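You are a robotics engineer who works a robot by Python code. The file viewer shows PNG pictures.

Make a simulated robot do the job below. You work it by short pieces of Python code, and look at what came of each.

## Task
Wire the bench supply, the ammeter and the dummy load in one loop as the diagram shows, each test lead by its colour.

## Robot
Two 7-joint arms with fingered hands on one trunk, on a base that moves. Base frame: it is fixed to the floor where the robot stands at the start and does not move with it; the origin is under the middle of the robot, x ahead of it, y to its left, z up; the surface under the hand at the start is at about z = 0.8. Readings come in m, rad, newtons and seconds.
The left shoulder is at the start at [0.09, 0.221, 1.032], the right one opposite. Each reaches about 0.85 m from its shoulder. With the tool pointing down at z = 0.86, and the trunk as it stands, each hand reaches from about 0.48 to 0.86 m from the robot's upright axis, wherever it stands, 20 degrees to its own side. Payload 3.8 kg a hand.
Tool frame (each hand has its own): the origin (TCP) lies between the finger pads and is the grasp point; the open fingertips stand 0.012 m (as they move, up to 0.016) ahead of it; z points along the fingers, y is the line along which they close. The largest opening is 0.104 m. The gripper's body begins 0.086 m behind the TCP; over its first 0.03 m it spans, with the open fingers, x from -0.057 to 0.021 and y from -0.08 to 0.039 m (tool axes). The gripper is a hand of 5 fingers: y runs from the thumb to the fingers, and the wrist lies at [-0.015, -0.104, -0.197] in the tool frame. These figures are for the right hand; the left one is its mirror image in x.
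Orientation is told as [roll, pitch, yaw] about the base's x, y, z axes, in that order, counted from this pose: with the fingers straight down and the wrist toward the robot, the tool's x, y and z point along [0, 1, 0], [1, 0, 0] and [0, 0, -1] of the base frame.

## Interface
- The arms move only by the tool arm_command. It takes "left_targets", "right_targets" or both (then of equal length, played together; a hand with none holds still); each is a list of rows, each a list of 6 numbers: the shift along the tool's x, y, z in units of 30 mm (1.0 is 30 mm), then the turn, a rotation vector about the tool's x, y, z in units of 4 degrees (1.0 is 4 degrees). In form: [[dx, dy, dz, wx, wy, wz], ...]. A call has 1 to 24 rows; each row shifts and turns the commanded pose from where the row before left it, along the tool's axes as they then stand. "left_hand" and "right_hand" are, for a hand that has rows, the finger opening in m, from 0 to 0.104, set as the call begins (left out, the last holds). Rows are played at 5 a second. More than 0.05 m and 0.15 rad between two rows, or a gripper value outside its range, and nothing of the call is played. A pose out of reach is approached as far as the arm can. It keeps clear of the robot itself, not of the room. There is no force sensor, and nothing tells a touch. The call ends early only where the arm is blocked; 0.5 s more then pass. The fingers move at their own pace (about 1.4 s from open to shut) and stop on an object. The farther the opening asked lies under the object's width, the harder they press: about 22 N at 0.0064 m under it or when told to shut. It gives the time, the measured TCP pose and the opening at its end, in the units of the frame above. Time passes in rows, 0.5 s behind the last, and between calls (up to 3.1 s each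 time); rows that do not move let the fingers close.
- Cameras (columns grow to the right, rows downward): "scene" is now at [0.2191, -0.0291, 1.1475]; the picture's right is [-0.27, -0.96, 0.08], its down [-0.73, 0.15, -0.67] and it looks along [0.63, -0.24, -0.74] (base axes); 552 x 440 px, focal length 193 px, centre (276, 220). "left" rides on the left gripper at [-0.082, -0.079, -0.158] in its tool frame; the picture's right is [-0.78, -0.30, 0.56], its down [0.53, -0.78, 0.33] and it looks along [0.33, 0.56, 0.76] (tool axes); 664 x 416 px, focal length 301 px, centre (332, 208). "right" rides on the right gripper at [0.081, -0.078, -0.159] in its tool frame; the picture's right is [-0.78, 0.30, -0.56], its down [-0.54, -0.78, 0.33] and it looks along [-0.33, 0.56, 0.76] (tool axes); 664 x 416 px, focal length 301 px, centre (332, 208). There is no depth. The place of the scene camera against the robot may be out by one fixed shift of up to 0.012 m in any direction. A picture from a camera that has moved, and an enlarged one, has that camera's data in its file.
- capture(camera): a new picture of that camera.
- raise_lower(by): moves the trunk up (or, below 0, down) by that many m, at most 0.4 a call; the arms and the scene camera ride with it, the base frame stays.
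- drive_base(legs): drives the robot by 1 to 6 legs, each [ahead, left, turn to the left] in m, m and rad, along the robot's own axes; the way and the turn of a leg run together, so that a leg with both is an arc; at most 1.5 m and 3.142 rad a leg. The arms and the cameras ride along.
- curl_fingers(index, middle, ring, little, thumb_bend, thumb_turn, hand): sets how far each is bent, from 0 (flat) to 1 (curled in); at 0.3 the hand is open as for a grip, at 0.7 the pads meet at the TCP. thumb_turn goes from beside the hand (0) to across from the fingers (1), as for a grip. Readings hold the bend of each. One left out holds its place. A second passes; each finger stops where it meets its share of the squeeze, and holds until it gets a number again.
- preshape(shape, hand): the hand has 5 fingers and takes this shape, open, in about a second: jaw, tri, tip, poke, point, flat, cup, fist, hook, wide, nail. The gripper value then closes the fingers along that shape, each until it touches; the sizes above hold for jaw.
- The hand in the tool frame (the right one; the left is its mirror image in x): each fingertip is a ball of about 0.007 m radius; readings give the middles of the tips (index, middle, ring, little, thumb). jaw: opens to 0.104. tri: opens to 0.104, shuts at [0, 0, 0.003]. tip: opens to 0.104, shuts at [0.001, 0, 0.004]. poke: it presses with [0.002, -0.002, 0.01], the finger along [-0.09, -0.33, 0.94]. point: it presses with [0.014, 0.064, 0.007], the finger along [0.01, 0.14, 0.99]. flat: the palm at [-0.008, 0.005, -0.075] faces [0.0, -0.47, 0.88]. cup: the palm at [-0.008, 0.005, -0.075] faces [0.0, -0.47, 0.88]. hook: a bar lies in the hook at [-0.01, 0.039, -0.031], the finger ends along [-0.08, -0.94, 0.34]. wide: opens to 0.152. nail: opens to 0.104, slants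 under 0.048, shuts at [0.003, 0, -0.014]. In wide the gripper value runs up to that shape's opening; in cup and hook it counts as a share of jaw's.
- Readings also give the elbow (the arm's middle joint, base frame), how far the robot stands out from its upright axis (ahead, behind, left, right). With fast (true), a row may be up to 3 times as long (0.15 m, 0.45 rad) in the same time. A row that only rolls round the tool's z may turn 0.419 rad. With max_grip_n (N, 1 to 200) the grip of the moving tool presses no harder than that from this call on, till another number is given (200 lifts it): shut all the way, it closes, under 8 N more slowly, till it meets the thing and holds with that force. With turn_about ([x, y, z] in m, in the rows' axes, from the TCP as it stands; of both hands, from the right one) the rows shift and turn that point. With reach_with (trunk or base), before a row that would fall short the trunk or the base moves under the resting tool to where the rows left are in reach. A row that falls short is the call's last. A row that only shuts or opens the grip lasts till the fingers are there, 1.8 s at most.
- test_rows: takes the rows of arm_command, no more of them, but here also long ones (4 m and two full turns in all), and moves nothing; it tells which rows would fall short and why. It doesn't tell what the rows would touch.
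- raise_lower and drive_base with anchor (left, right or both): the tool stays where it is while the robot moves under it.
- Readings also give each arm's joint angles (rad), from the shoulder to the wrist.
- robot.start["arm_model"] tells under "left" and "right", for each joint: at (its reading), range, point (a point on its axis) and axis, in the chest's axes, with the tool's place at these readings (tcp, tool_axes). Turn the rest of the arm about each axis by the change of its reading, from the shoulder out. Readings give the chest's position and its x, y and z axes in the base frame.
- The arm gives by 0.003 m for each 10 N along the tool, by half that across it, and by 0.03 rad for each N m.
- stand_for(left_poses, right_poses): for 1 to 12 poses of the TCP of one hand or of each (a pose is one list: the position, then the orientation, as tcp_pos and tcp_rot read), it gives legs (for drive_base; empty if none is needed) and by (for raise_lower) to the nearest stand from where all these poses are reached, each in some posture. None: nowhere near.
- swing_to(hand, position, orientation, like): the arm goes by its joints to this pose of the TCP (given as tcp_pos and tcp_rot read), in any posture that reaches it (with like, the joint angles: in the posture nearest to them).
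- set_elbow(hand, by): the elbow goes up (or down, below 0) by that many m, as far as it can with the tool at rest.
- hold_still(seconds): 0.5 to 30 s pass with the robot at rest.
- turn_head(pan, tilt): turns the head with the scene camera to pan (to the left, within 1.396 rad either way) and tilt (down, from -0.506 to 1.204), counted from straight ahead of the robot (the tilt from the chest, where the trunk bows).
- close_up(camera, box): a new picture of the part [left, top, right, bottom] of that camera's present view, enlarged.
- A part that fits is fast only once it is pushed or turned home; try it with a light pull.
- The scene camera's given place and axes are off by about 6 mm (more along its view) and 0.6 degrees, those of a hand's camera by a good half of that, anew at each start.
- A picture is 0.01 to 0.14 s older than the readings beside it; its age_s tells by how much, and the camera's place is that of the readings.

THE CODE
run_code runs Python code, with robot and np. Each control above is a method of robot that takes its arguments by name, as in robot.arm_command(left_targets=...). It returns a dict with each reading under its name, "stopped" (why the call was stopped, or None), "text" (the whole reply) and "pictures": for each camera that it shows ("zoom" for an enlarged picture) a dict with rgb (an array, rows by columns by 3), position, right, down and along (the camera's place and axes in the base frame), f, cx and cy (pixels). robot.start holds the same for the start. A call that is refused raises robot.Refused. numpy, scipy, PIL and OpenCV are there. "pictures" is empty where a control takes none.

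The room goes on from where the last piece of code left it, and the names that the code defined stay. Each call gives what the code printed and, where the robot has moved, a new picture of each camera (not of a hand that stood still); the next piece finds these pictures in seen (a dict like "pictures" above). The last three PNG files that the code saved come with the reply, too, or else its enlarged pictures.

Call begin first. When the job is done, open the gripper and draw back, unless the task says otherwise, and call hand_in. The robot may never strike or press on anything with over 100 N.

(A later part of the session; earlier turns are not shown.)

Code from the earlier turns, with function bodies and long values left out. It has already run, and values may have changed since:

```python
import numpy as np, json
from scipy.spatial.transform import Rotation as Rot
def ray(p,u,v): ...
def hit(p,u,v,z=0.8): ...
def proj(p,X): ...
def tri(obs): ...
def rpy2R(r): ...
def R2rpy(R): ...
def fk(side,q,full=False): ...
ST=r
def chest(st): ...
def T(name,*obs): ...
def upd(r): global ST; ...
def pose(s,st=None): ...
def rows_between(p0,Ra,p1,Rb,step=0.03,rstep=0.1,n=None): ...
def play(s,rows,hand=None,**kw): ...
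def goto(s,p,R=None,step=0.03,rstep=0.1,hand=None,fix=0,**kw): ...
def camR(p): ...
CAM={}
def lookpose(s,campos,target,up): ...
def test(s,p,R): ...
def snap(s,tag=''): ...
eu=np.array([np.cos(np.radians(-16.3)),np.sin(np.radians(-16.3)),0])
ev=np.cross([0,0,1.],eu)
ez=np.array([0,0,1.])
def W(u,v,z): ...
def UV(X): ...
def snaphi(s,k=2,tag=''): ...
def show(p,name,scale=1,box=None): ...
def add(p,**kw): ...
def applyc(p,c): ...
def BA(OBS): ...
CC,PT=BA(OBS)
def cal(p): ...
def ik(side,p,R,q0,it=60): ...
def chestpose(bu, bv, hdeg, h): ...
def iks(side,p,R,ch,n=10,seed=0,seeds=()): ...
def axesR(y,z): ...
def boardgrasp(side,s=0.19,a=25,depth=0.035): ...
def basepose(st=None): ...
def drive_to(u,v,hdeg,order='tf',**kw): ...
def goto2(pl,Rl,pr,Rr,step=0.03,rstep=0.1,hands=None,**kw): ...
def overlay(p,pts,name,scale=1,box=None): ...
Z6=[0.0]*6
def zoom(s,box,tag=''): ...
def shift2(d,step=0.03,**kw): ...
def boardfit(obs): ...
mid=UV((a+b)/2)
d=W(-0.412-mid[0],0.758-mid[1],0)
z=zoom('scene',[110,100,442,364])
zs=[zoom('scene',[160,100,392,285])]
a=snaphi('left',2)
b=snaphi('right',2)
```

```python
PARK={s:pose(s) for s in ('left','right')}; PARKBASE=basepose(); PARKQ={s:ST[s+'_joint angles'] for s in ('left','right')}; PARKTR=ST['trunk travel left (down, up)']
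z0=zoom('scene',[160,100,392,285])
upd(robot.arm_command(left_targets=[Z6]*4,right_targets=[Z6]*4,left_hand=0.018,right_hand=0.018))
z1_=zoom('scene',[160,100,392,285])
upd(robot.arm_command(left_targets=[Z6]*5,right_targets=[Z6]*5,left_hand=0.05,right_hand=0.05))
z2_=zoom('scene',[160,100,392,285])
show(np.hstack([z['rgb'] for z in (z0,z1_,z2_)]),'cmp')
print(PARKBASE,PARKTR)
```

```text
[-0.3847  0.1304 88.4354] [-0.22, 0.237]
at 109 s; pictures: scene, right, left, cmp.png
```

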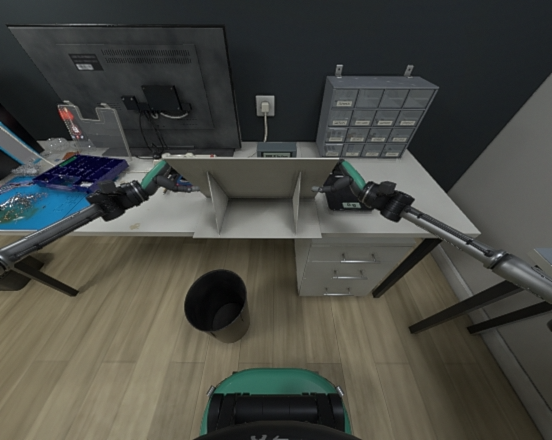

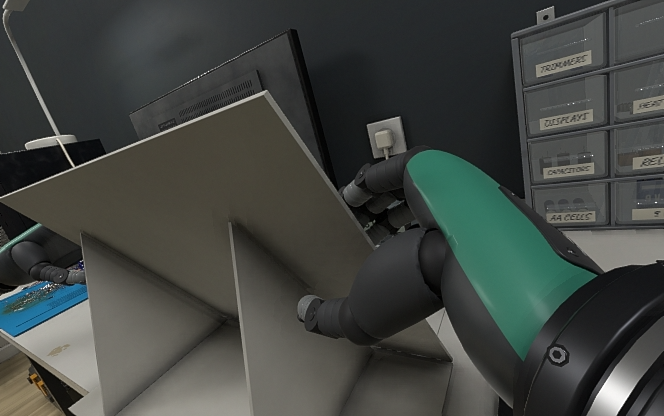

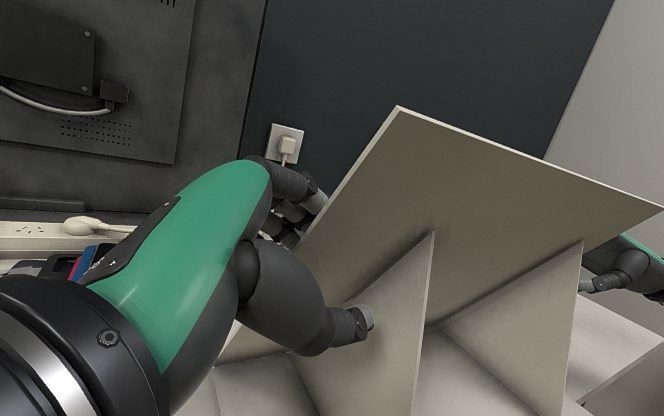

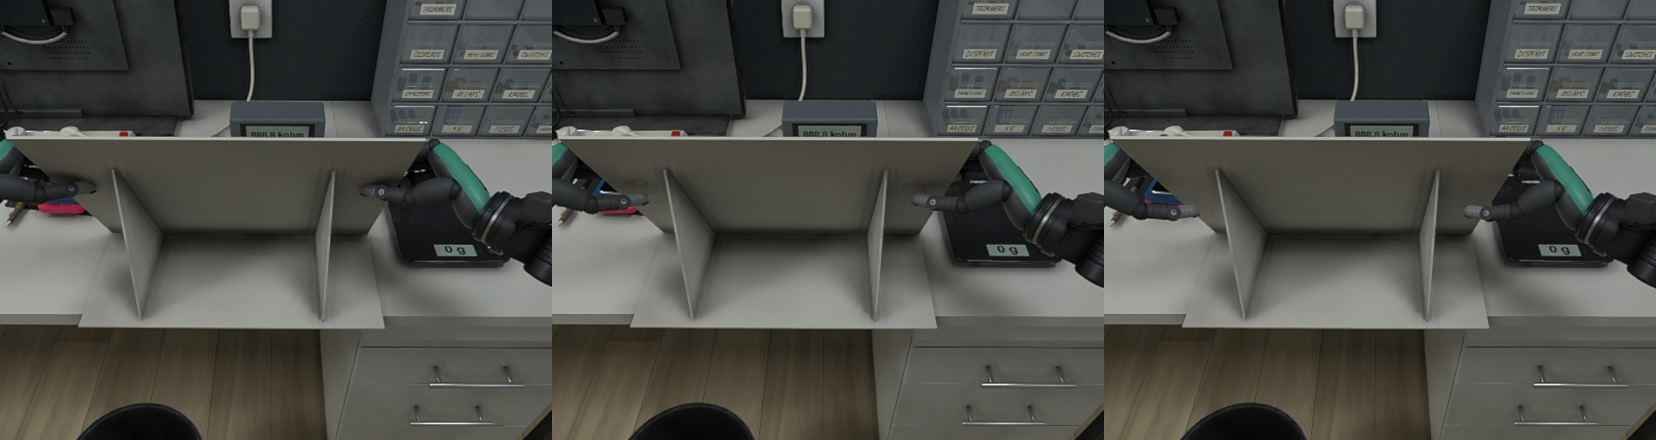

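```python
a,A=pose('left');b,B_=pose('right')
goto2(a-A[:,2]*0.10,A,b-B_[:,2]*0.10,B_,step=0.015)
shift2(W(0,-0.06,0.16))
drive_to(-0.36,0.0,88.4,order='ft')
zpark=snaphi('scene',2,'parked')
drive_to(-0.10,0.0,0,order='tf')
show(zpark,'parked')
print(ST['text'])
```

```text
left uv [-0.6877  0.7439  0.958 ] err mm (uvz) [ 0.6 -0.9  2. ] deg 0.0 w 0.0471
right uv [-0.1598  0.733   0.9545] err mm (uvz) [1.5 2.3 0.8] deg 0.11 w 0.0491
left uv [-0.6876  0.6831  1.1153] err mm (uvz) [ 0.2 -0.8 -2.7] deg 0.06 w 0.0472
right uv [-0.1609  0.6732  1.1146] err mm (uvz) [-1.2  0.2  0.1] deg 0.06 w 0.0491
base [-0.3603 -0.0039 88.4927]
base [-0.0976 -0.0104 -2.2065]
time: 121.0
left_tcp_pos: [0.5214, 0.146, 1.1161]
left_tcp_rot: [-1.127, -0.528, -0.337]
left_width: 0.0472
left_shape: jaw
left_bend: [0.51, 0.51, 0.51, 0.51, 0.52, 1.0]
left_fingertips: [[-0.0051, 0.0317, 0.0034], [0.0105, 0.032, 0.0044], [0.0278, 0.033, 0.0001], [0.0436, 0.0336, -0.0119], [0.0, -0.0325, 0.0033]]
left_joint angles: [1.059, 1.536, -0.941, 1.649, 0.017, 0.71, 2.419]
left_elbow: [0.1513, 0.4747, 1.1338]
right_tcp_pos: [0.3561, -0.3536, 1.1139]
right_tcp_rot: [1.136, -0.525, -0.329]
right_width: 0.0491
right_shape: jaw
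right_bend: [0.51, 0.51, 0.5, 0.51, 0.51, 1.0]
right_fingertips: [[0.0057, 0.0323, 0.0037], [-0.0111, 0.0324, 0.0038], [-0.0269, 0.0334, 0.0015], [-0.0423, 0.0332, -0.0116], [-0.0003, -0.0331, 0.0028]]
right_joint angles: [1.164, 1.447, -1.035, 1.92, -0.056, 0.351, 2.464]
right_elbow: [-0.156, -0.5013, 1.1209]
trunk travel left (down, up): [-0.22, 0.237]
robot x, y, heading: [-0.0966, 0.0174, -0.323]
stands out: [0.608, 0.345, 0.565, 0.574]
chest position: [-0.0848, 0.0123, 1.1476]
chest axes: [[0.9371, -0.3161, -0.1481], [0.3196, 0.9475, 0.0], [0.1403, -0.0474, 0.989]]
head pan, tilt: [0.0, 0.7]
at 121 s; pictures: scene, right, left, parked.png
```

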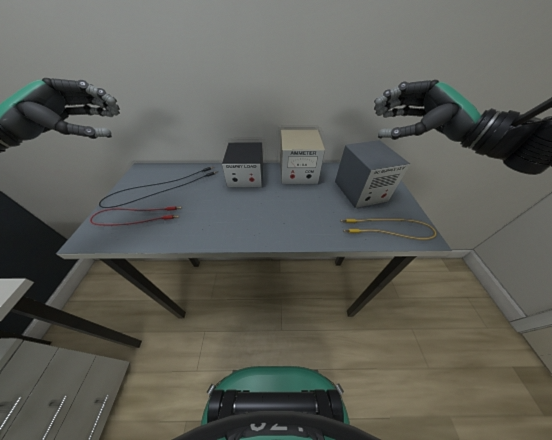

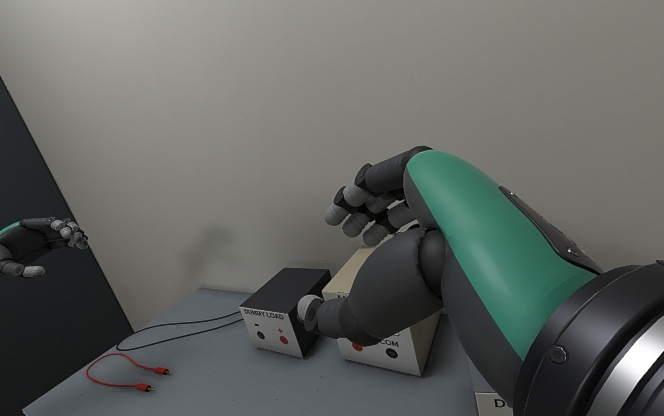

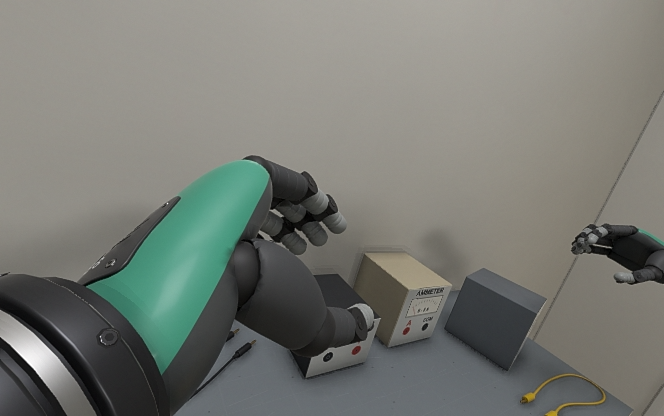

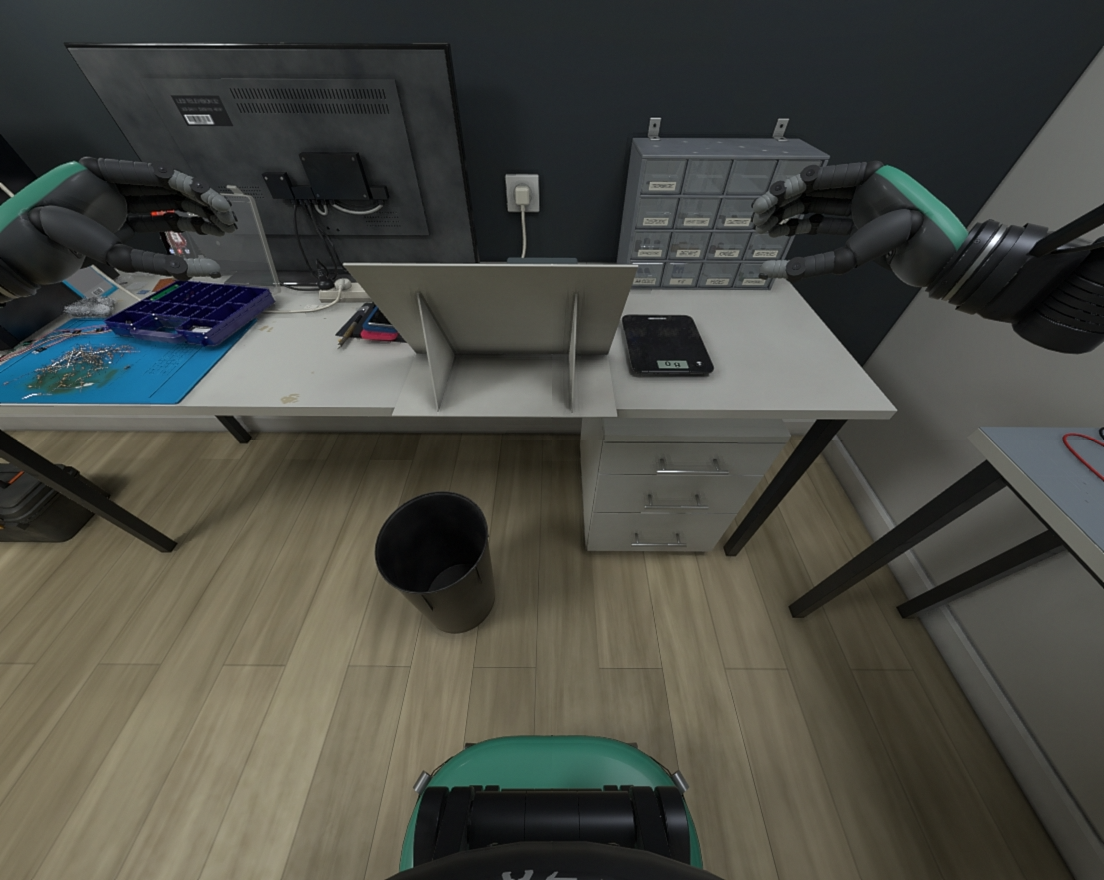

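```python
ims=[]
for sh in ('jaw','tri','tip','nail'):
    upd(robot.preshape(shape=sh,hand='right'))
    for w in (0.05,0.03,0.02,0.012,0.0):
        r=play('right',[Z6]*4,hand=w)
        print(sh,w,r['right_width'],r['right_bend'],np.round(np.array(r['right_fingertips'])*1000,1).tolist())
        if w==0.012:
            c=proj(seen['scene'],pose('right')[0])
            ims.append(np.hstack([zoom('scene',[c[0]-25,c[1]-55,c[0]+100,c[1]+45])['rgb'][:416],zoom('right',[230,130,480,330])['rgb']]))
show(np.vstack([np.hstack(ims[:2]),np.hstack(ims[2:])]),'shapes',0.8)
```

```text
jaw 0.05 0.0494 [0.51, 0.51, 0.51, 0.51, 0.51, 1.0] [[6.0, 31.6, 3.7], [-11.3, 31.9, 3.8], [-27.0, 33.5, -0.4], [-42.5, 34.3, -11.4], [-0.3, -33.2, 2.8]]
jaw 0.03 0.0279 [0.59, 0.58, 0.58, 0.58, 0.6, 1.0] [[5.9, 21.0, 4.4], [-10.7, 22.0, 4.1], [-27.7, 23.0, 0.4], [-41.8, 25.0, -11.4], [0.2, -22.7, 3.0]]
jaw 0.02 0.0191 [0.62, 0.63, 0.63, 0.62, 0.63, 1.0] [[6.4, 16.5, 4.2], [-11.1, 17.3, 3.9], [-27.7, 17.4, -0.6], [-41.3, 20.5, -11.8], [-0.2, -17.5, 2.9]]
jaw 0.012 0.0114 [0.65, 0.66, 0.65, 0.66, 0.66, 1.0] [[5.9, 13.5, 3.5], [-10.2, 13.0, 3.9], [-27.7, 14.1, 0.1], [-42.2, 15.2, -12.3], [0.4, -13.6, 3.0]]
jaw 0.0 0.0 [0.7, 0.71, 0.71, 0.71, 0.72, 1.0] [[6.3, 5.4, 4.1], [-10.7, 3.5, 3.0], [-27.4, 4.0, 0.4], [-41.7, 5.9, -12.1], [-2.3, 0.9, 0.5]]
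tri 0.05 0.0493 [0.51, 0.51, 0.95, 0.96, 0.52, 1.0] [[9.9, 31.2, 4.0], [-8.8, 31.6, 3.7], [-24.7, -7.5, -54.7], [-35.9, -8.1, -61.7], [-0.4, -33.4, 3.5]]
tri 0.03 0.0285 [0.59, 0.59, 0.95, 0.96, 0.6, 1.0] [[8.9, 22.1, 3.9], [-8.9, 22.1, 3.9], [-24.7, -7.5, -54.7], [-37.9, -8.0, -60.2], [0.1, -22.8, 3.5]]
tri 0.02 0.0187 [0.62, 0.63, 0.95, 0.96, 0.63, 1.0] [[8.1, 16.8, 5.3], [-9.1, 16.7, 2.7], [-25.2, -6.3, -55.7], [-36.2, -8.2, -61.9], [0.0, -18.4, 2.6]]
tri 0.012 0.0115 [0.65, 0.66, 0.95, 0.96, 0.66, 1.0] [[9.1, 13.3, 4.0], [-9.1, 13.1, 3.8], [-25.2, -6.3, -55.7], [-37.5, -8.2, -62.2], [0.2, -13.2, 3.1]]
tri 0.0 0.0 [0.71, 0.71, 1.0, 1.0, 0.7, 1.0] [[9.8, 5.1, 4.5], [-9.1, 1.4, 3.1], [-24.7, -7.2, -62.9], [-35.7, -8.0, -68.4], [1.0, 0.9, 1.8]]
tip 0.05 0.0492 [0.5, 0.93, 0.95, 0.96, 0.51, 1.0] [[-0.4, 31.5, 4.0], [-9.5, -4.3, -46.8], [-24.9, -7.0, -55.9], [-36.0, -8.0, -61.6], [-0.3, -32.7, 3.3]]
tip 0.03 0.0282 [0.58, 0.93, 0.95, 0.96, 0.59, 1.0] [[-0.4, 22.5, 4.1], [-9.5, -4.3, -46.8], [-25.9, -7.1, -54.3], [-35.7, -8.6, -60.5], [-0.5, -22.5, 3.0]]
tip 0.02 0.0193 [0.62, 0.93, 0.95, 0.96, 0.62, 1.0] [[0.3, 17.7, 3.5], [-9.5, -4.3, -46.8], [-25.9, -7.1, -54.3], [-36.8, -7.9, -61.8], [0.6, -18.1, 2.3]]
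tip 0.012 0.011 [0.65, 0.93, 0.95, 0.96, 0.66, 1.0] [[0.8, 13.6, 4.0], [-9.5, -4.3, -46.8], [-25.9, -7.1, -54.3], [-37.8, -8.0, -61.8], [0.1, -14.8, 3.2]]
tip 0.0 0.0 [0.7, 0.99, 1.0, 1.0, 0.7, 1.0] [[1.9, 2.9, 3.8], [-9.2, -4.1, -55.5], [-25.1, -7.2, -63.1], [-35.6, -6.9, -69.1], [-4.8, -3.4, 1.5]]
nail 0.05 0.0499 [0.58, 0.93, 0.95, 0.96, 0.38, 1.0] [[0.9, 31.8, -12.1], [-9.4, -3.9, -46.2], [-24.3, -7.3, -55.9], [-36.3, -7.9, -62.2], [-0.5, -32.7, -13.5]]
nail 0.03 0.0305 [0.7, 0.93, 0.95, 0.96, 0.5, 1.0] [[2.3, 22.9, -14.0], [-9.4, -3.9, -46.2], [-24.3, -7.3, -55.9], [-36.3, -7.9, -62.2], [2.1, -23.3, -15.3]]
nail 0.02 0.0204 [0.72, 0.93, 0.95, 0.96, 0.5, 1.0] [[2.8, 17.6, -12.4], [-9.4, -3.9, -46.2], [-24.7, -7.5, -54.5], [-36.3, -7.9, -62.2], [3.1, -17.8, -15.0]]
nail 0.012 0.0114 [0.73, 0.93, 0.95, 0.96, 0.5, 1.0] [[2.2, 13.1, -13.2], [-9.4, -3.9, -46.2], [-24.7, -7.5, -54.5], [-36.3, -7.9, -62.2], [3.1, -13.9, -15.8]]
nail 0.0 0.0 [0.77, 0.96, 0.99, 0.99, 0.51, 1.0] [[4.0, 3.2, -13.6], [-8.7, -4.4, -52.4], [-25.1, -6.4, -61.0], [-35.5, -7.5, -66.1], [1.8, -6.1, -14.8]]
at 158 s; pictures: scene, right, shapes.png
```

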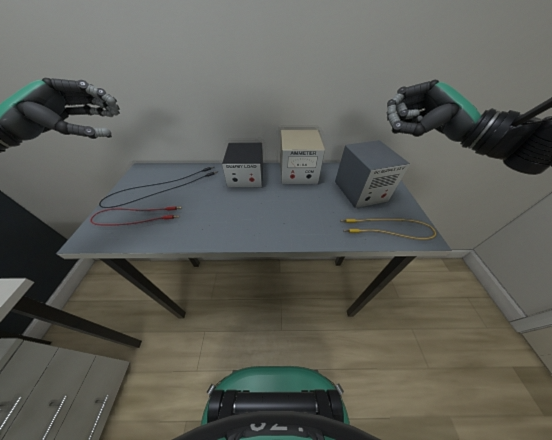

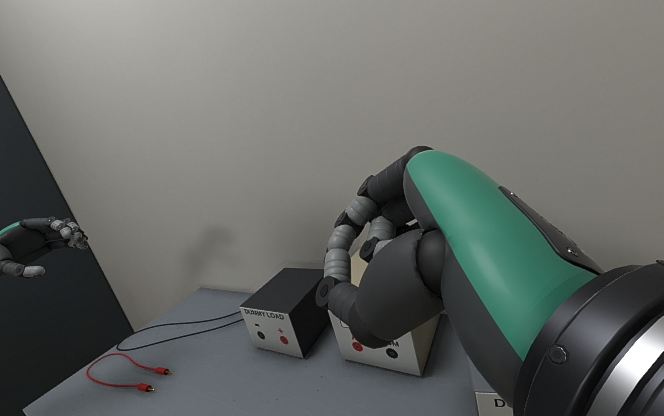

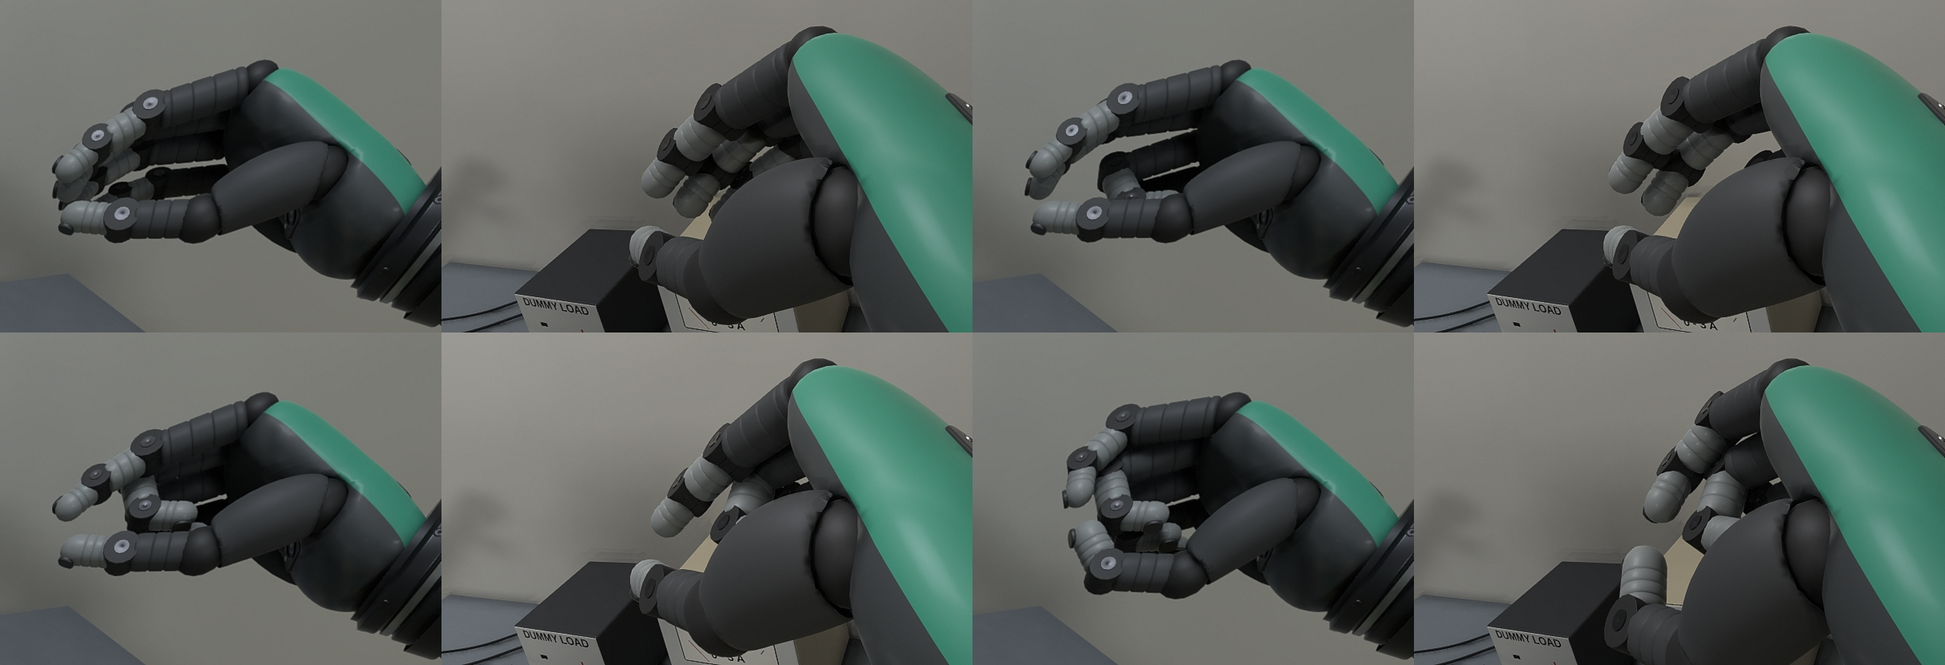

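```python
upd(robot.preshape(shape='tri',hand='right'));upd(robot.preshape(shape='tri',hand='left'))
TRK=np.array([[0.011,-0.029,1.3765,0],[0.098,-0.022,1.286,0.028],[0.178,-0.007,1.208,0.083],[0.237,0.012,1.148,0.149],[0.331,0.053,1.0435,0.286]])
def chestpose(bu,bv,hdeg,up):
    x,z,pt=[np.interp(up,TRK[:,0],TRK[:,i]) for i in (1,2,3)]
    Rz=Rot.from_euler('z',hdeg-16.3,degrees=True).as_matrix()
    return W(bu,bv,0)+Rz@np.array([x,0,z]), Rz@Rot.from_euler('y',pt).as_matrix()
SX={'right':1,'left':-1}
def hdir(deg): return eu*np.cos(np.radians(deg))+ev*np.sin(np.radians(deg))
def plugR(s,axis,theta=0,phi=0):
    # tool orientation with the plug axis (index side) along `axis`; theta: hand leans back; phi>0: wrist rolls toward the finger side
    sx=SX[s]; x=sx*axis; z=-ez-axis*(-ez@axis); z/=np.linalg.norm(z); y=np.cross(z,x)
    R=np.array([x,y,z]).T
    return R@Rot.from_euler('x',phi,degrees=True).as_matrix()@Rot.from_euler('y',sx*theta,degrees=True).as_matrix()
R=plugR('right',eu,15,20);print(R.T@eu, UV(R@np.array([-0.015,-0.104,-0.197])))
R=plugR('left',eu,15,20);print(R.T@eu, UV(R@np.array([0.015,-0.104,-0.197])))
for s in ('right','left'):
  for (bu,bv,hd,up) in ((0,0,0,0.2),(0.05,0,0,0.15),(0.0,0.2,-25,0.2),(0.0,-0.2,25,0.2),(0.05,0.2,0,0.2),(0.05,-0.2,0,0.2)):
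    for phi in (0,25):
        R=plugR(s,eu,12,phi); p=W(0.6,0,0.845)
        sol=iks(s,p,R,chestpose(bu,bv,hd,up),8)
        print(s,(bu,bv,hd,up),phi,[(np.round(q,1).tolist(),round(float(m),2),np.round(e,2).tolist()) for q,m,e in sol[:2]])
```

```text
[ 0.9659 -0.      0.2588] [-0.0655  0.034   0.2107]
[-0.9659  0.      0.2588] [-0.0655 -0.034   0.2107]
right (0, 0, 0, 0.2) 0 [([1.4, -0.3, -1.8, 0.4, 1.0, -1.7, 2.5], 0.07, [0.3, -0.1, 1.12]), ([1.3, -0.4, -1.1, 0.4, 0.2, -1.8, 2.3], 0.04, [0.29, -0.09, 1.09])]
right (0, 0, 0, 0.2) 25 [([1.6, 0.1, -1.8, 1.0, -1.8, 1.4, -0.5], 0.51, [0.33, -0.22, 1.14]), ([1.0, -0.1, -0.7, 1.0, 0.2, -1.8, 2.3], 0.23, [0.28, -0.18, 1.02])]
right (0.05, 0, 0, 0.15) 0 [([1.3, -0.2, -1.8, 0.7, 1.0, -1.7, 2.7], 0.19, [0.34, -0.13, 1.14]), ([0.9, -0.3, -0.8, 0.7, -0.2, -1.8, 2.3], 0.09, [0.3, -0.11, 1.07])]
right (0.05, 0, 0, 0.15) 25 [([1.4, 0.2, -1.8, 1.2, -1.9, 1.4, -0.4], 0.56, [0.36, -0.24, 1.17]), ([1.3, 0.2, -1.6, 1.2, 1.0, -1.5, 2.7], 0.26, [0.35, -0.24, 1.14])]
right (0.0, 0.2, -25, 0.2) 0 []
right (0.0, 0.2, -25, 0.2) 25 [([1.5, -0.2, -1.7, 0.5, -1.9, 1.3, -1.1], 0.19, [0.23, -0.05, 1.13]), ([1.3, -0.2, -1.0, 0.5, 0.6, -1.4, 1.9], 0.15, [0.22, -0.04, 1.09])]
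right (0.0, -0.2, 25, 0.2) 0 []
right (0.0, -0.2, 25, 0.2) 25 [([1.5, 0.1, -1.8, 0.9, -1.8, 1.5, -0.2], 0.53, [0.4, -0.27, 1.14]), ([1.0, -0.2, -0.3, 0.9, -0.1, -1.8, 2.4], 0.2, [0.32, -0.22, 1.03])]
right (0.05, 0.2, 0, 0.2) 0 [([1.5, 0.5, -1.7, 1.5, 0.9, -1.8, 2.7], 0.23, [0.35, -0.15, 1.12]), ([0.5, -0.2, -0.2, 1.5, -0.8, -1.8, 1.6], 0.17, [0.24, 0.04, 0.94])]
right (0.05, 0.2, 0, 0.2) 25 [([1.5, 0.8, -1.7, 1.6, -2.0, 1.4, -0.6], 0.59, [0.31, -0.21, 1.14]), ([1.4, 0.8, -1.5, 1.6, 1.1, -1.5, 2.5], 0.45, [0.31, -0.21, 1.11])]
right (0.05, -0.2, 0, 0.2) 0 []
right (0.05, -0.2, 0, 0.2) 25 []
left (0, 0, 0, 0.2) 0 [([1.4, -0.3, -1.8, 0.4, 1.0, -1.7, 2.5], 0.07, [0.3, 0.1, 1.12]), ([1.3, -0.4, -1.1, 0.4, 0.2, -1.8, 2.3], 0.04, [0.29, 0.09, 1.09])]
left (0, 0, 0, 0.2) 25 [([1.6, 0.1, -1.8, 1.0, -1.8, 1.4, -0.5], 0.51, [0.33, 0.22, 1.14]), ([1.0, -0.1, -0.7, 1.0, 0.2, -1.8, 2.3], 0.23, [0.28, 0.18, 1.02])]
left (0.05, 0, 0, 0.15) 0 [([1.3, -0.2, -1.8, 0.7, 1.0, -1.7, 2.7], 0.19, [0.34, 0.13, 1.14]), ([0.9, -0.3, -0.8, 0.7, -0.2, -1.8, 2.3], 0.09, [0.3, 0.11, 1.07])]
left (0.05, 0, 0, 0.15) 25 [([1.4, 0.2, -1.8, 1.2, -1.9, 1.4, -0.4], 0.56, [0.36, 0.24, 1.17]), ([1.3, 0.2, -1.6, 1.2, 1.0, -1.5, 2.7], 0.26, [0.35, 0.24, 1.14])]
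left (0.0, 0.2, -25, 0.2) 0 []
left (0.0, 0.2, -25, 0.2) 25 [([1.5, 0.1, -1.8, 0.9, -1.8, 1.5, -0.2], 0.53, [0.4, 0.27, 1.14]), ([1.0, -0.2, -0.3, 0.9, -0.1, -1.8, 2.4], 0.2, [0.32, 0.22, 1.03])]
left (0.0, -0.2, 25, 0.2) 0 []
left (0.0, -0.2, 25, 0.2) 25 [([1.5, -0.2, -1.7, 0.5, -1.9, 1.3, -1.1], 0.19, [0.23, 0.05, 1.13]), ([1.3, -0.2, -1.0, 0.5, 0.6, -1.4, 1.9], 0.15, [0.22, 0.04, 1.09])]
left (0.05, 0.2, 0, 0.2) 0 []
left (0.05, 0.2, 0, 0.2) 25 []
left (0.05, -0.2, 0, 0.2) 0 [([1.5, 0.5, -1.7, 1.5, 0.9, -1.8, 2.7], 0.23, [0.35, 0.15, 1.12]), ([0.5, -0.2, -0.2, 1.5, -0.8, -1.8, 1.6], 0.17, [0.24, -0.04, 0.94])]
left (0.05, -0.2, 0, 0.2) 25 [([1.5, 0.8, -1.7, 1.6, -2.0, 1.4, -0.6], 0.59, [0.31, 0.21, 1.14]), ([1.4, 0.8, -1.5, 1.6, 1.1, -1.5, 2.5], 0.45, [0.31, 0.21, 1.11])]
at 160 s; pictures: scene, right, left
```

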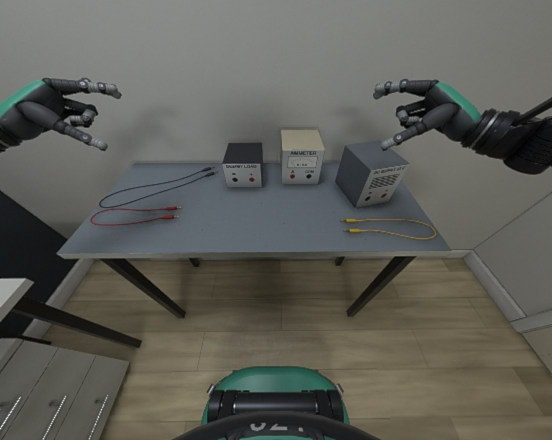

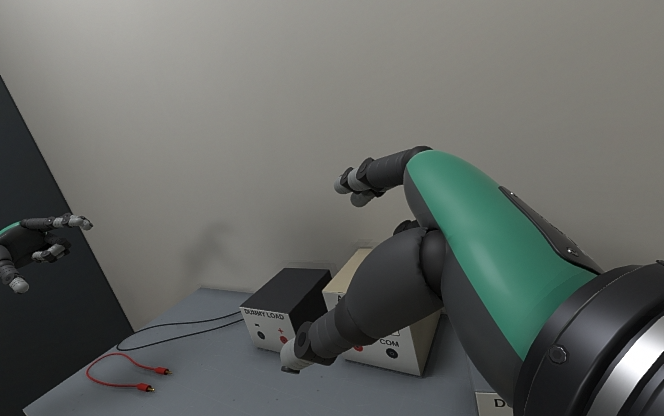

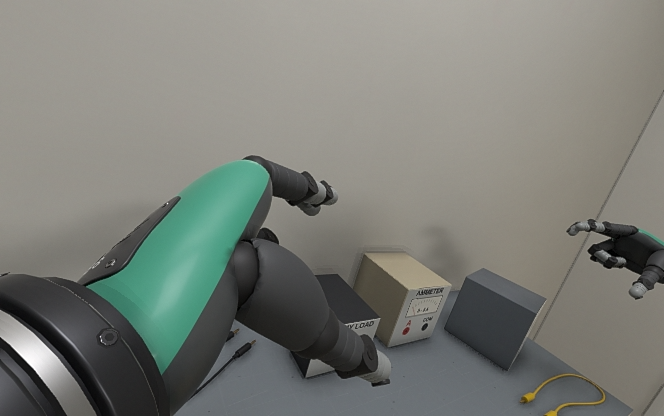

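```python
def swing(s,p,R,like):
    sol=iks(s,p,R,chest(ST),0,seeds=[like])
    if not sol: print('no own IK'); q=like
    else: q=sol[0][0].tolist(); print('ik',np.round(q,2),round(sol[0][1],2),sol[0][2])
    r=upd(robot.swing_to(hand=s,position=np.array(p).tolist(),orientation=R2rpy(R).tolist(),like=list(q)))
    print(s,UV(pose(s)[0]),r[s+'_joint angles'],UV(np.array(r[s+'_elbow']))); return r
upd(robot.raise_lower(by=0.06))
QF=[1.5,0.8,-1.5,1.6,-1.9,1.5,-1.4]
swing('right',W(0.40,-0.28,1.15),plugR('right',hdir(55),0,20),QF)
swing('left',W(0.40,0.28,1.15),plugR('left',hdir(-55),0,20),QF)
```

```text
ik [ 2.14  0.91 -1.73  1.62 -1.55  1.69 -1.9 ] 0.32 [ 0.1006 -0.454   1.2955]
right [ 0.4003 -0.2799  1.1506] [2.108, 0.916, -1.681, 1.627, -1.569, 1.71, -1.892] [ 0.1006 -0.4555  1.2873]
ik [ 2.14  1.08 -1.7   1.68 -1.59  1.75 -1.93] 0.26 [0.1018 0.4459 1.2752]
left [0.4002 0.2794 1.1506] [2.131, 1.086, -1.695, 1.691, -1.6, 1.744, -1.93] [0.1025 0.4471 1.2763]
at 174 s; pictures: scene, right, left
```

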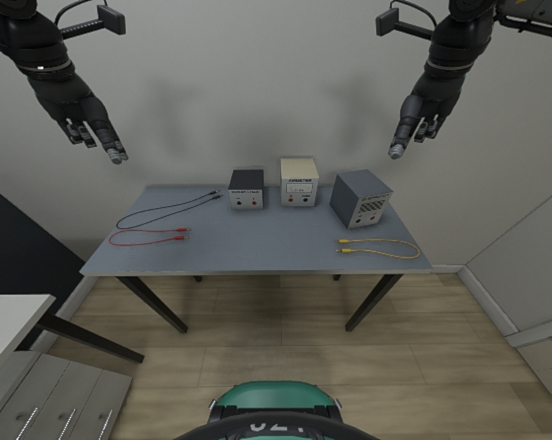

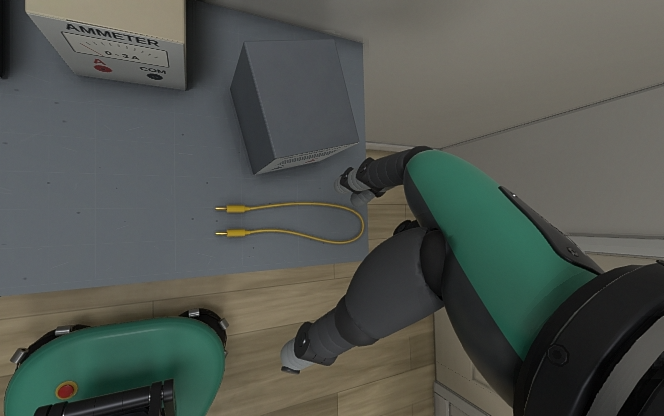

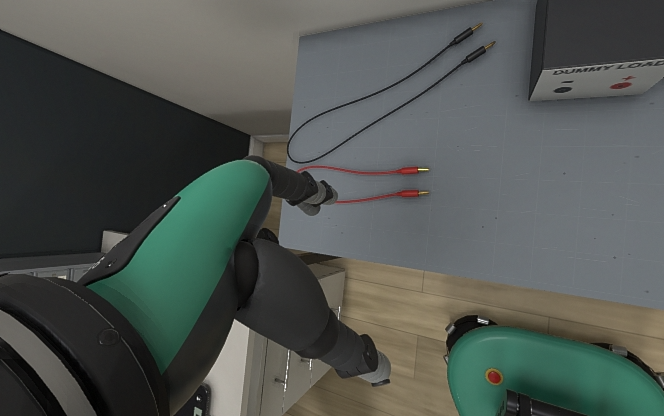

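```python
drive_to(-0.10,-0.05,-1.5)
pr,Rr=lookpose('right',W(0.25,-0.33,1.10),W(0.47,-0.42,0.85),ez); print(UV(pr),test('right',pr,Rr)[:250])
pl,Rl=lookpose('left',W(0.32,0.05,1.08),W(0.62,0.13,0.85),ez); print(UV(pl),test('left',pl,Rl)[:250])
```

```text
base [-0.0971 -0.0518 -1.6909]
[ 0.3493 -0.3685  0.9352] right hand would fall short: row 6 (row 6: joint 3, 5 at its end (1 is at the shoulder); short by 0.009 m and 0.035 rad; another posture of the arm reaches the last pose; with reach_with the robot looks for a place from which the rows are in reach)
r
[0.4504 0.0822 0.9379] left hand would fall short: row 6, 7 (row 6: joint 5 at its end (1 is at the shoulder); short by 0.004 m and 0.017 rad; another posture of the arm reaches the last pose; with reach_with the robot looks for a place from which the rows are in reach)
le
at 178 s; pictures: scene, right, left
```

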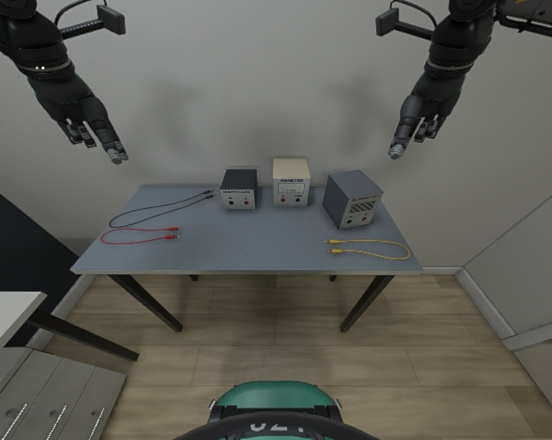

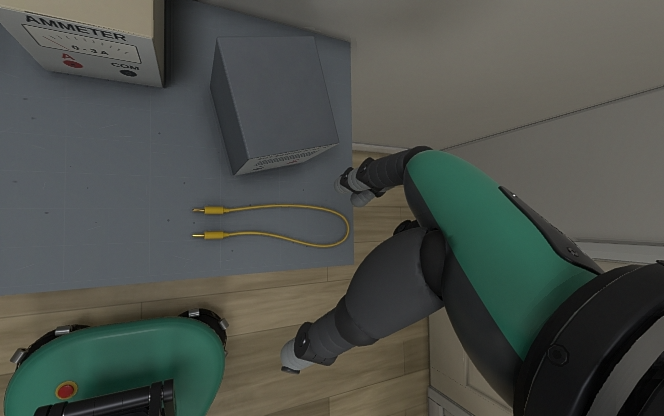

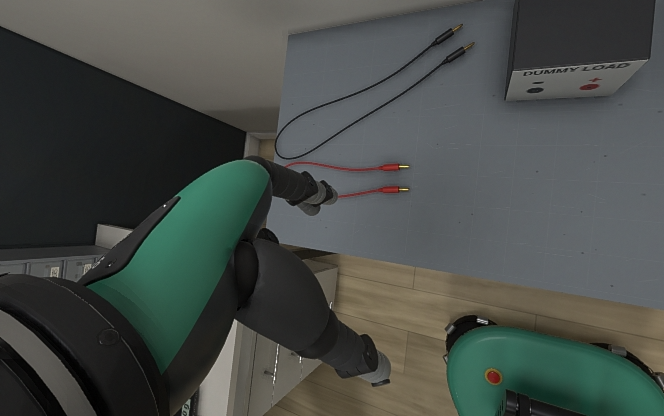

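```python
def ok(s,p,R): return test(s,p,R).startswith('every')
def campos(s,p,R): return p+R@CAM[s][0]
def campix(s,p,R,X):
    Xc=(R@CAM[s][1]).T@(X-campos(s,p,R)); return np.round([332+301*Xc[0]/Xc[2],208+301*Xc[1]/Xc[2]])
for hd,th,ph in ((20,45,20),(20,35,20),(0,40,30),(45,30,30),(45,30,0),(10,40,0)):
    p=W(0.36,-0.37,0.92);R=plugR('right',hdir(hd),th,ph)
    print('R',hd,th,ph,ok('right',p,R),UV(campos('right',p,R)),campix('right',p,R,W(0.52,-0.36,0.84)))
    p=W(0.47,0.08,0.90);R=plugR('left',hdir(-hd),th,ph)
    print('L',hd,th,ph,ok('left',p,R),UV(campos('left',p,R)),campix('left',p,R,PT['Lp']),campix('left',p,R,PT['COM']))
```

```text
R 20 45 20 True [ 0.3027 -0.3749  1.1076] [224. 205.]
L 20 45 20 True [0.4121 0.0832 1.0867] [465. 219.] [610. 404.]
R 20 35 20 True [ 0.3323 -0.3667  1.1142] [206. 187.]
L 20 35 20 True [0.4414 0.0751 1.0933] [485. 201.] [669. 392.]
R 0 40 30 True [ 0.3196 -0.3899  1.111 ] [196. 233.]
L 0 40 30 True [0.4295 0.098  1.0904] [487. 257.] [560. 484.]
R 45 30 30 True [ 0.369  -0.3922  1.1147] [251. 112.]
L 45 30 30 True [0.4774 0.1011 1.0942] [445. 118.] [652. 213.]
R 45 30 0 True [ 0.2981 -0.3213  1.0997] [248. 174.]
L 45 30 0 True [0.4068 0.0305 1.0783] [443. 169.] [712. 236.]
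R 10 40 0 True [ 0.3066 -0.3     1.0954] [191. 247.]
L 10 40 0 True [0.4163 0.0086 1.0739] [500. 257.] [787. 547.]
at 183 s; pictures: scene
```

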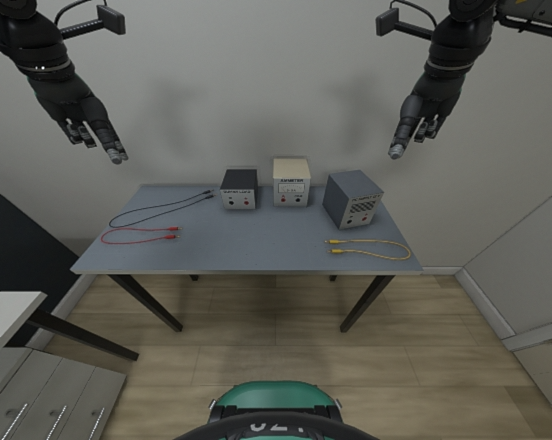

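```python
def zoomat(s,X,half=30,tag=''):
    p=dict(robot.capture(camera=s)['pictures'][s]);p['cam']=s
    c=proj(cal(p),X); H,Wd=p['rgb'].shape[:2]; hx=half*Wd/H
    c=np.clip(c,[hx,half],[Wd-hx,H-half])
    return zoom(s,[c[0]-hx,c[1]-half,c[0]+hx,c[1]+half])
play('right',[Z6],hand=0.03);play('left',[Z6],hand=0.03)
goto2(W(0.46,0.08,0.90),plugR('left',hdir(-20),45,20),W(0.35,-0.37,0.90),plugR('right',hdir(20),45,20))
VR1=snaphi('right',2);VL1=snaphi('left',2)
zs1=zoomat('right',W(0.52,-0.365,0.842),40);zl1=zoomat('left',(PT['Lp']+PT['Lm'])/2,40)
show(VR1,'r');show(VL1,'l');show(np.hstack([zs1['rgb'],zl1['rgb']]),'z')
```

```text
left uv [0.461  0.0793 0.9015] err mm (uvz) [ 1.  -0.7  1.5] deg 0.23 w 0.0309
right uv [ 0.3499 -0.3697  0.901 ] err mm (uvz) [-0.1  0.3  1. ] deg 0.32 w 0.0314
at 192 s; pictures: scene, right, left, r.png, l.png, z.png
```

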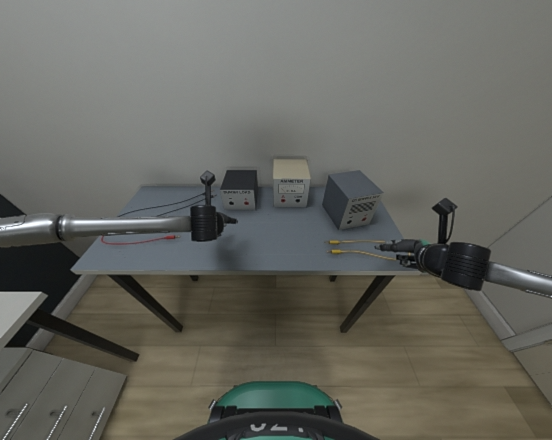

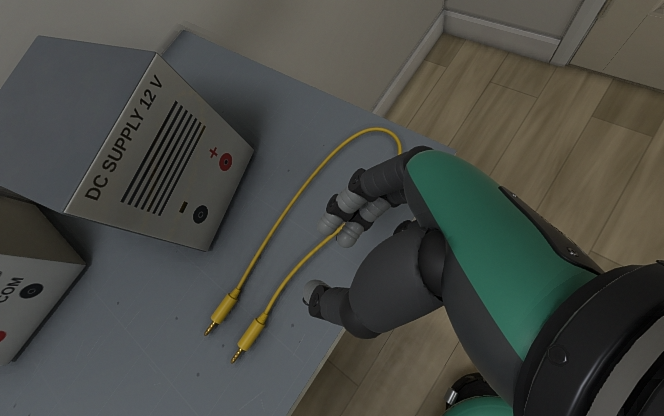

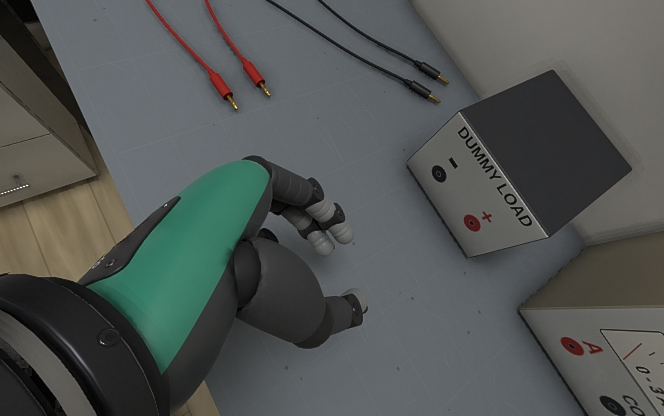

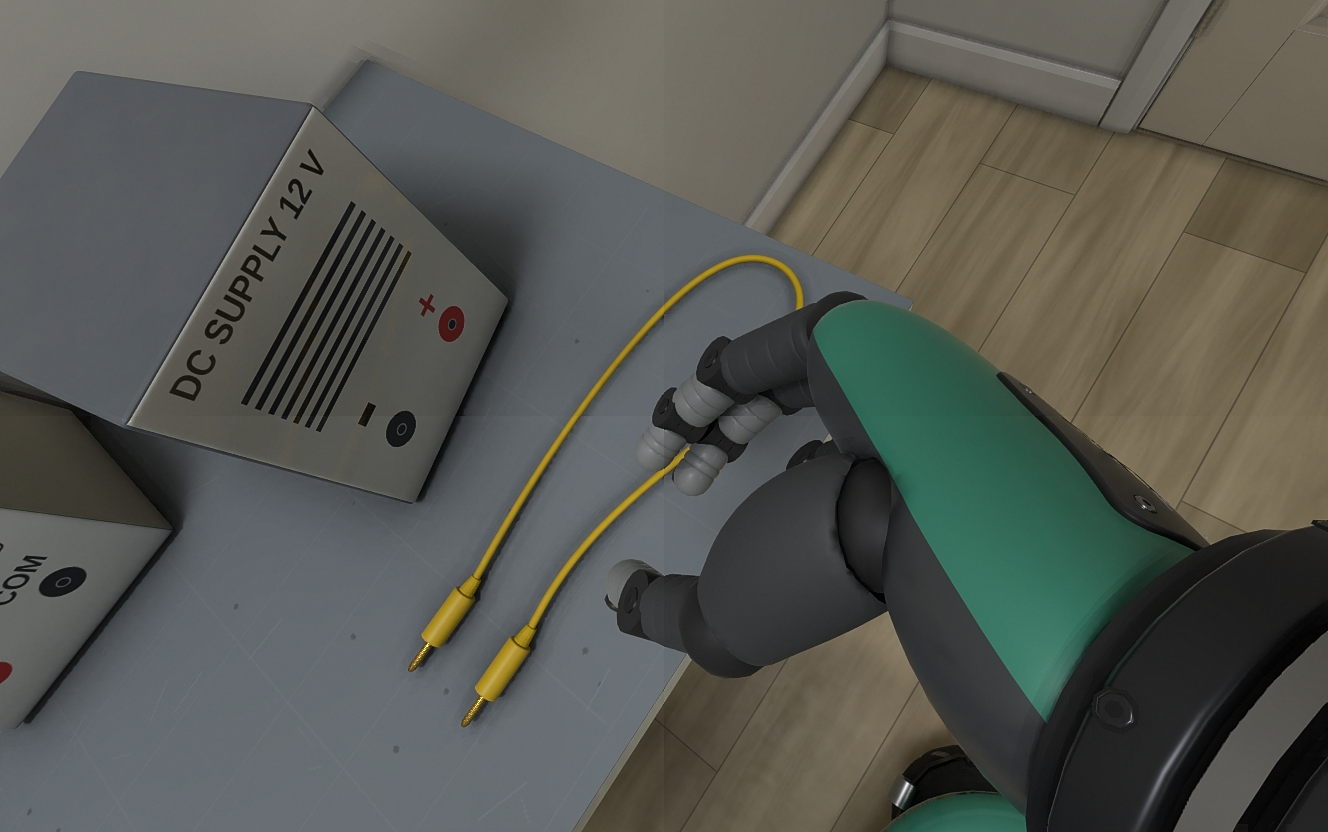

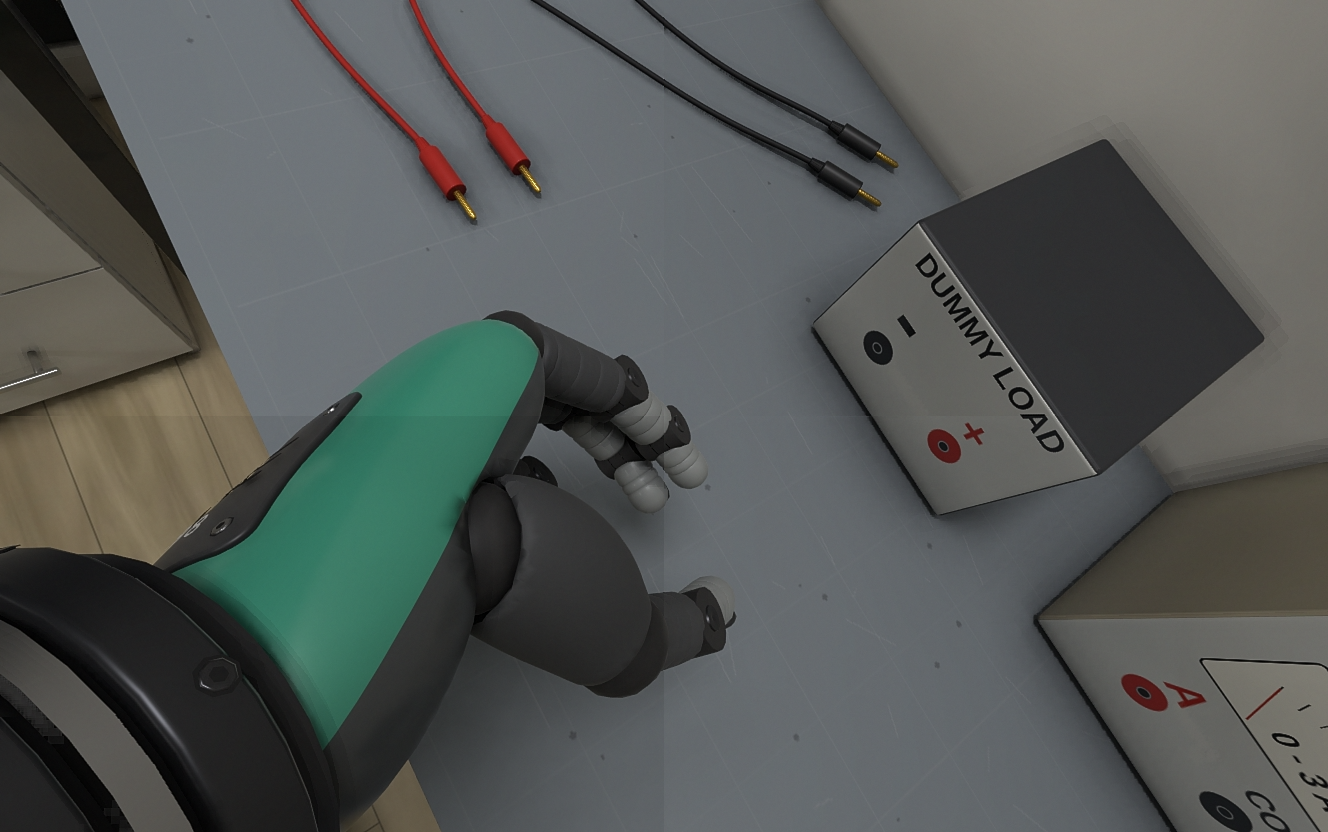

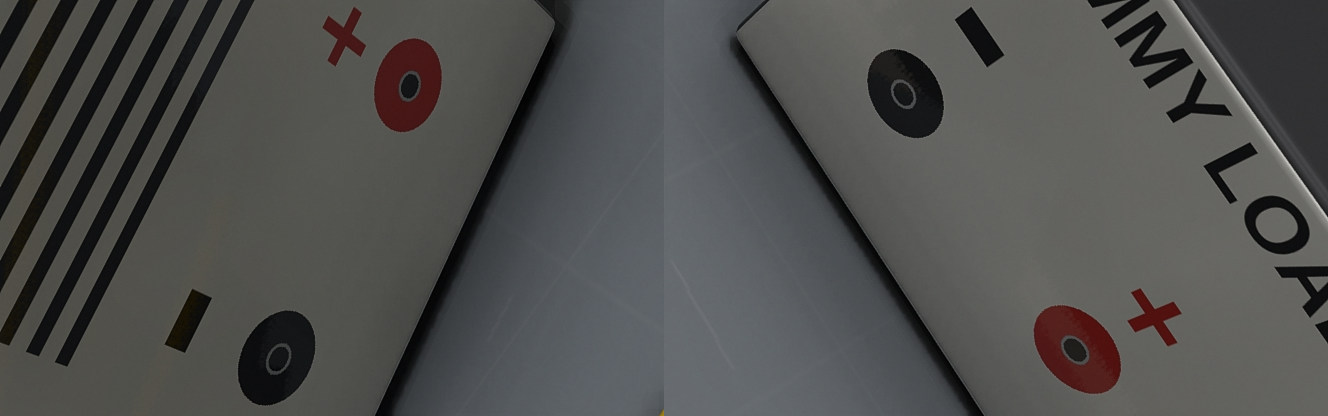

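```python
# left camera on ammeter, right camera second view of supply
goto2(W(0.47,-0.03,0.89),plugR('left',hdir(-25),40,10),W(0.40,-0.42,0.90),plugR('right',hdir(40),35,35))
VR2=snaphi('right',2);VL2=snaphi('left',2)
goto('left',W(0.42,0.25,0.93),plugR('left',hdir(-50),25,10));VL3=snaphi('left',2)
goto('right',W(0.42,-0.25,0.92),plugR('right',hdir(25),40,10))
goto('right',W(0.47,-0.10,0.90),plugR('right',hdir(30),40,15));VR3=snaphi('right',2)
show(VR2,'r2');show(VL2,'l2');show(VR3,'r3')
```

```text
left uv [ 0.469  -0.0297  0.8886] err mm (uvz) [-1.   0.3 -1.4] deg 0.29 w 0.0309
right uv [ 0.3987 -0.4208  0.8987] err mm (uvz) [-1.3 -0.8 -1.3] deg 0.38 w 0.0314
left at [0.474  0.1245 0.9305] rpy [-25.4   9.7  23.7] err mm [0.7 2.4 0.5] deg 0.5 w 0.0309
right at [ 0.3322 -0.3543  0.9191] rpy [ 39.9  10.3 -81.4] err mm [-0.8  3.5 -0.9] deg 0.35 w 0.0314
right at [ 0.4258 -0.2289  0.9032] rpy [ 39.6  14.7 -76.2] err mm [ 2.8 -1.   3.2] deg 0.55 w 0.0314
at 199 s; pictures: scene, right, left, r2.png, l2.png, r3.png
```

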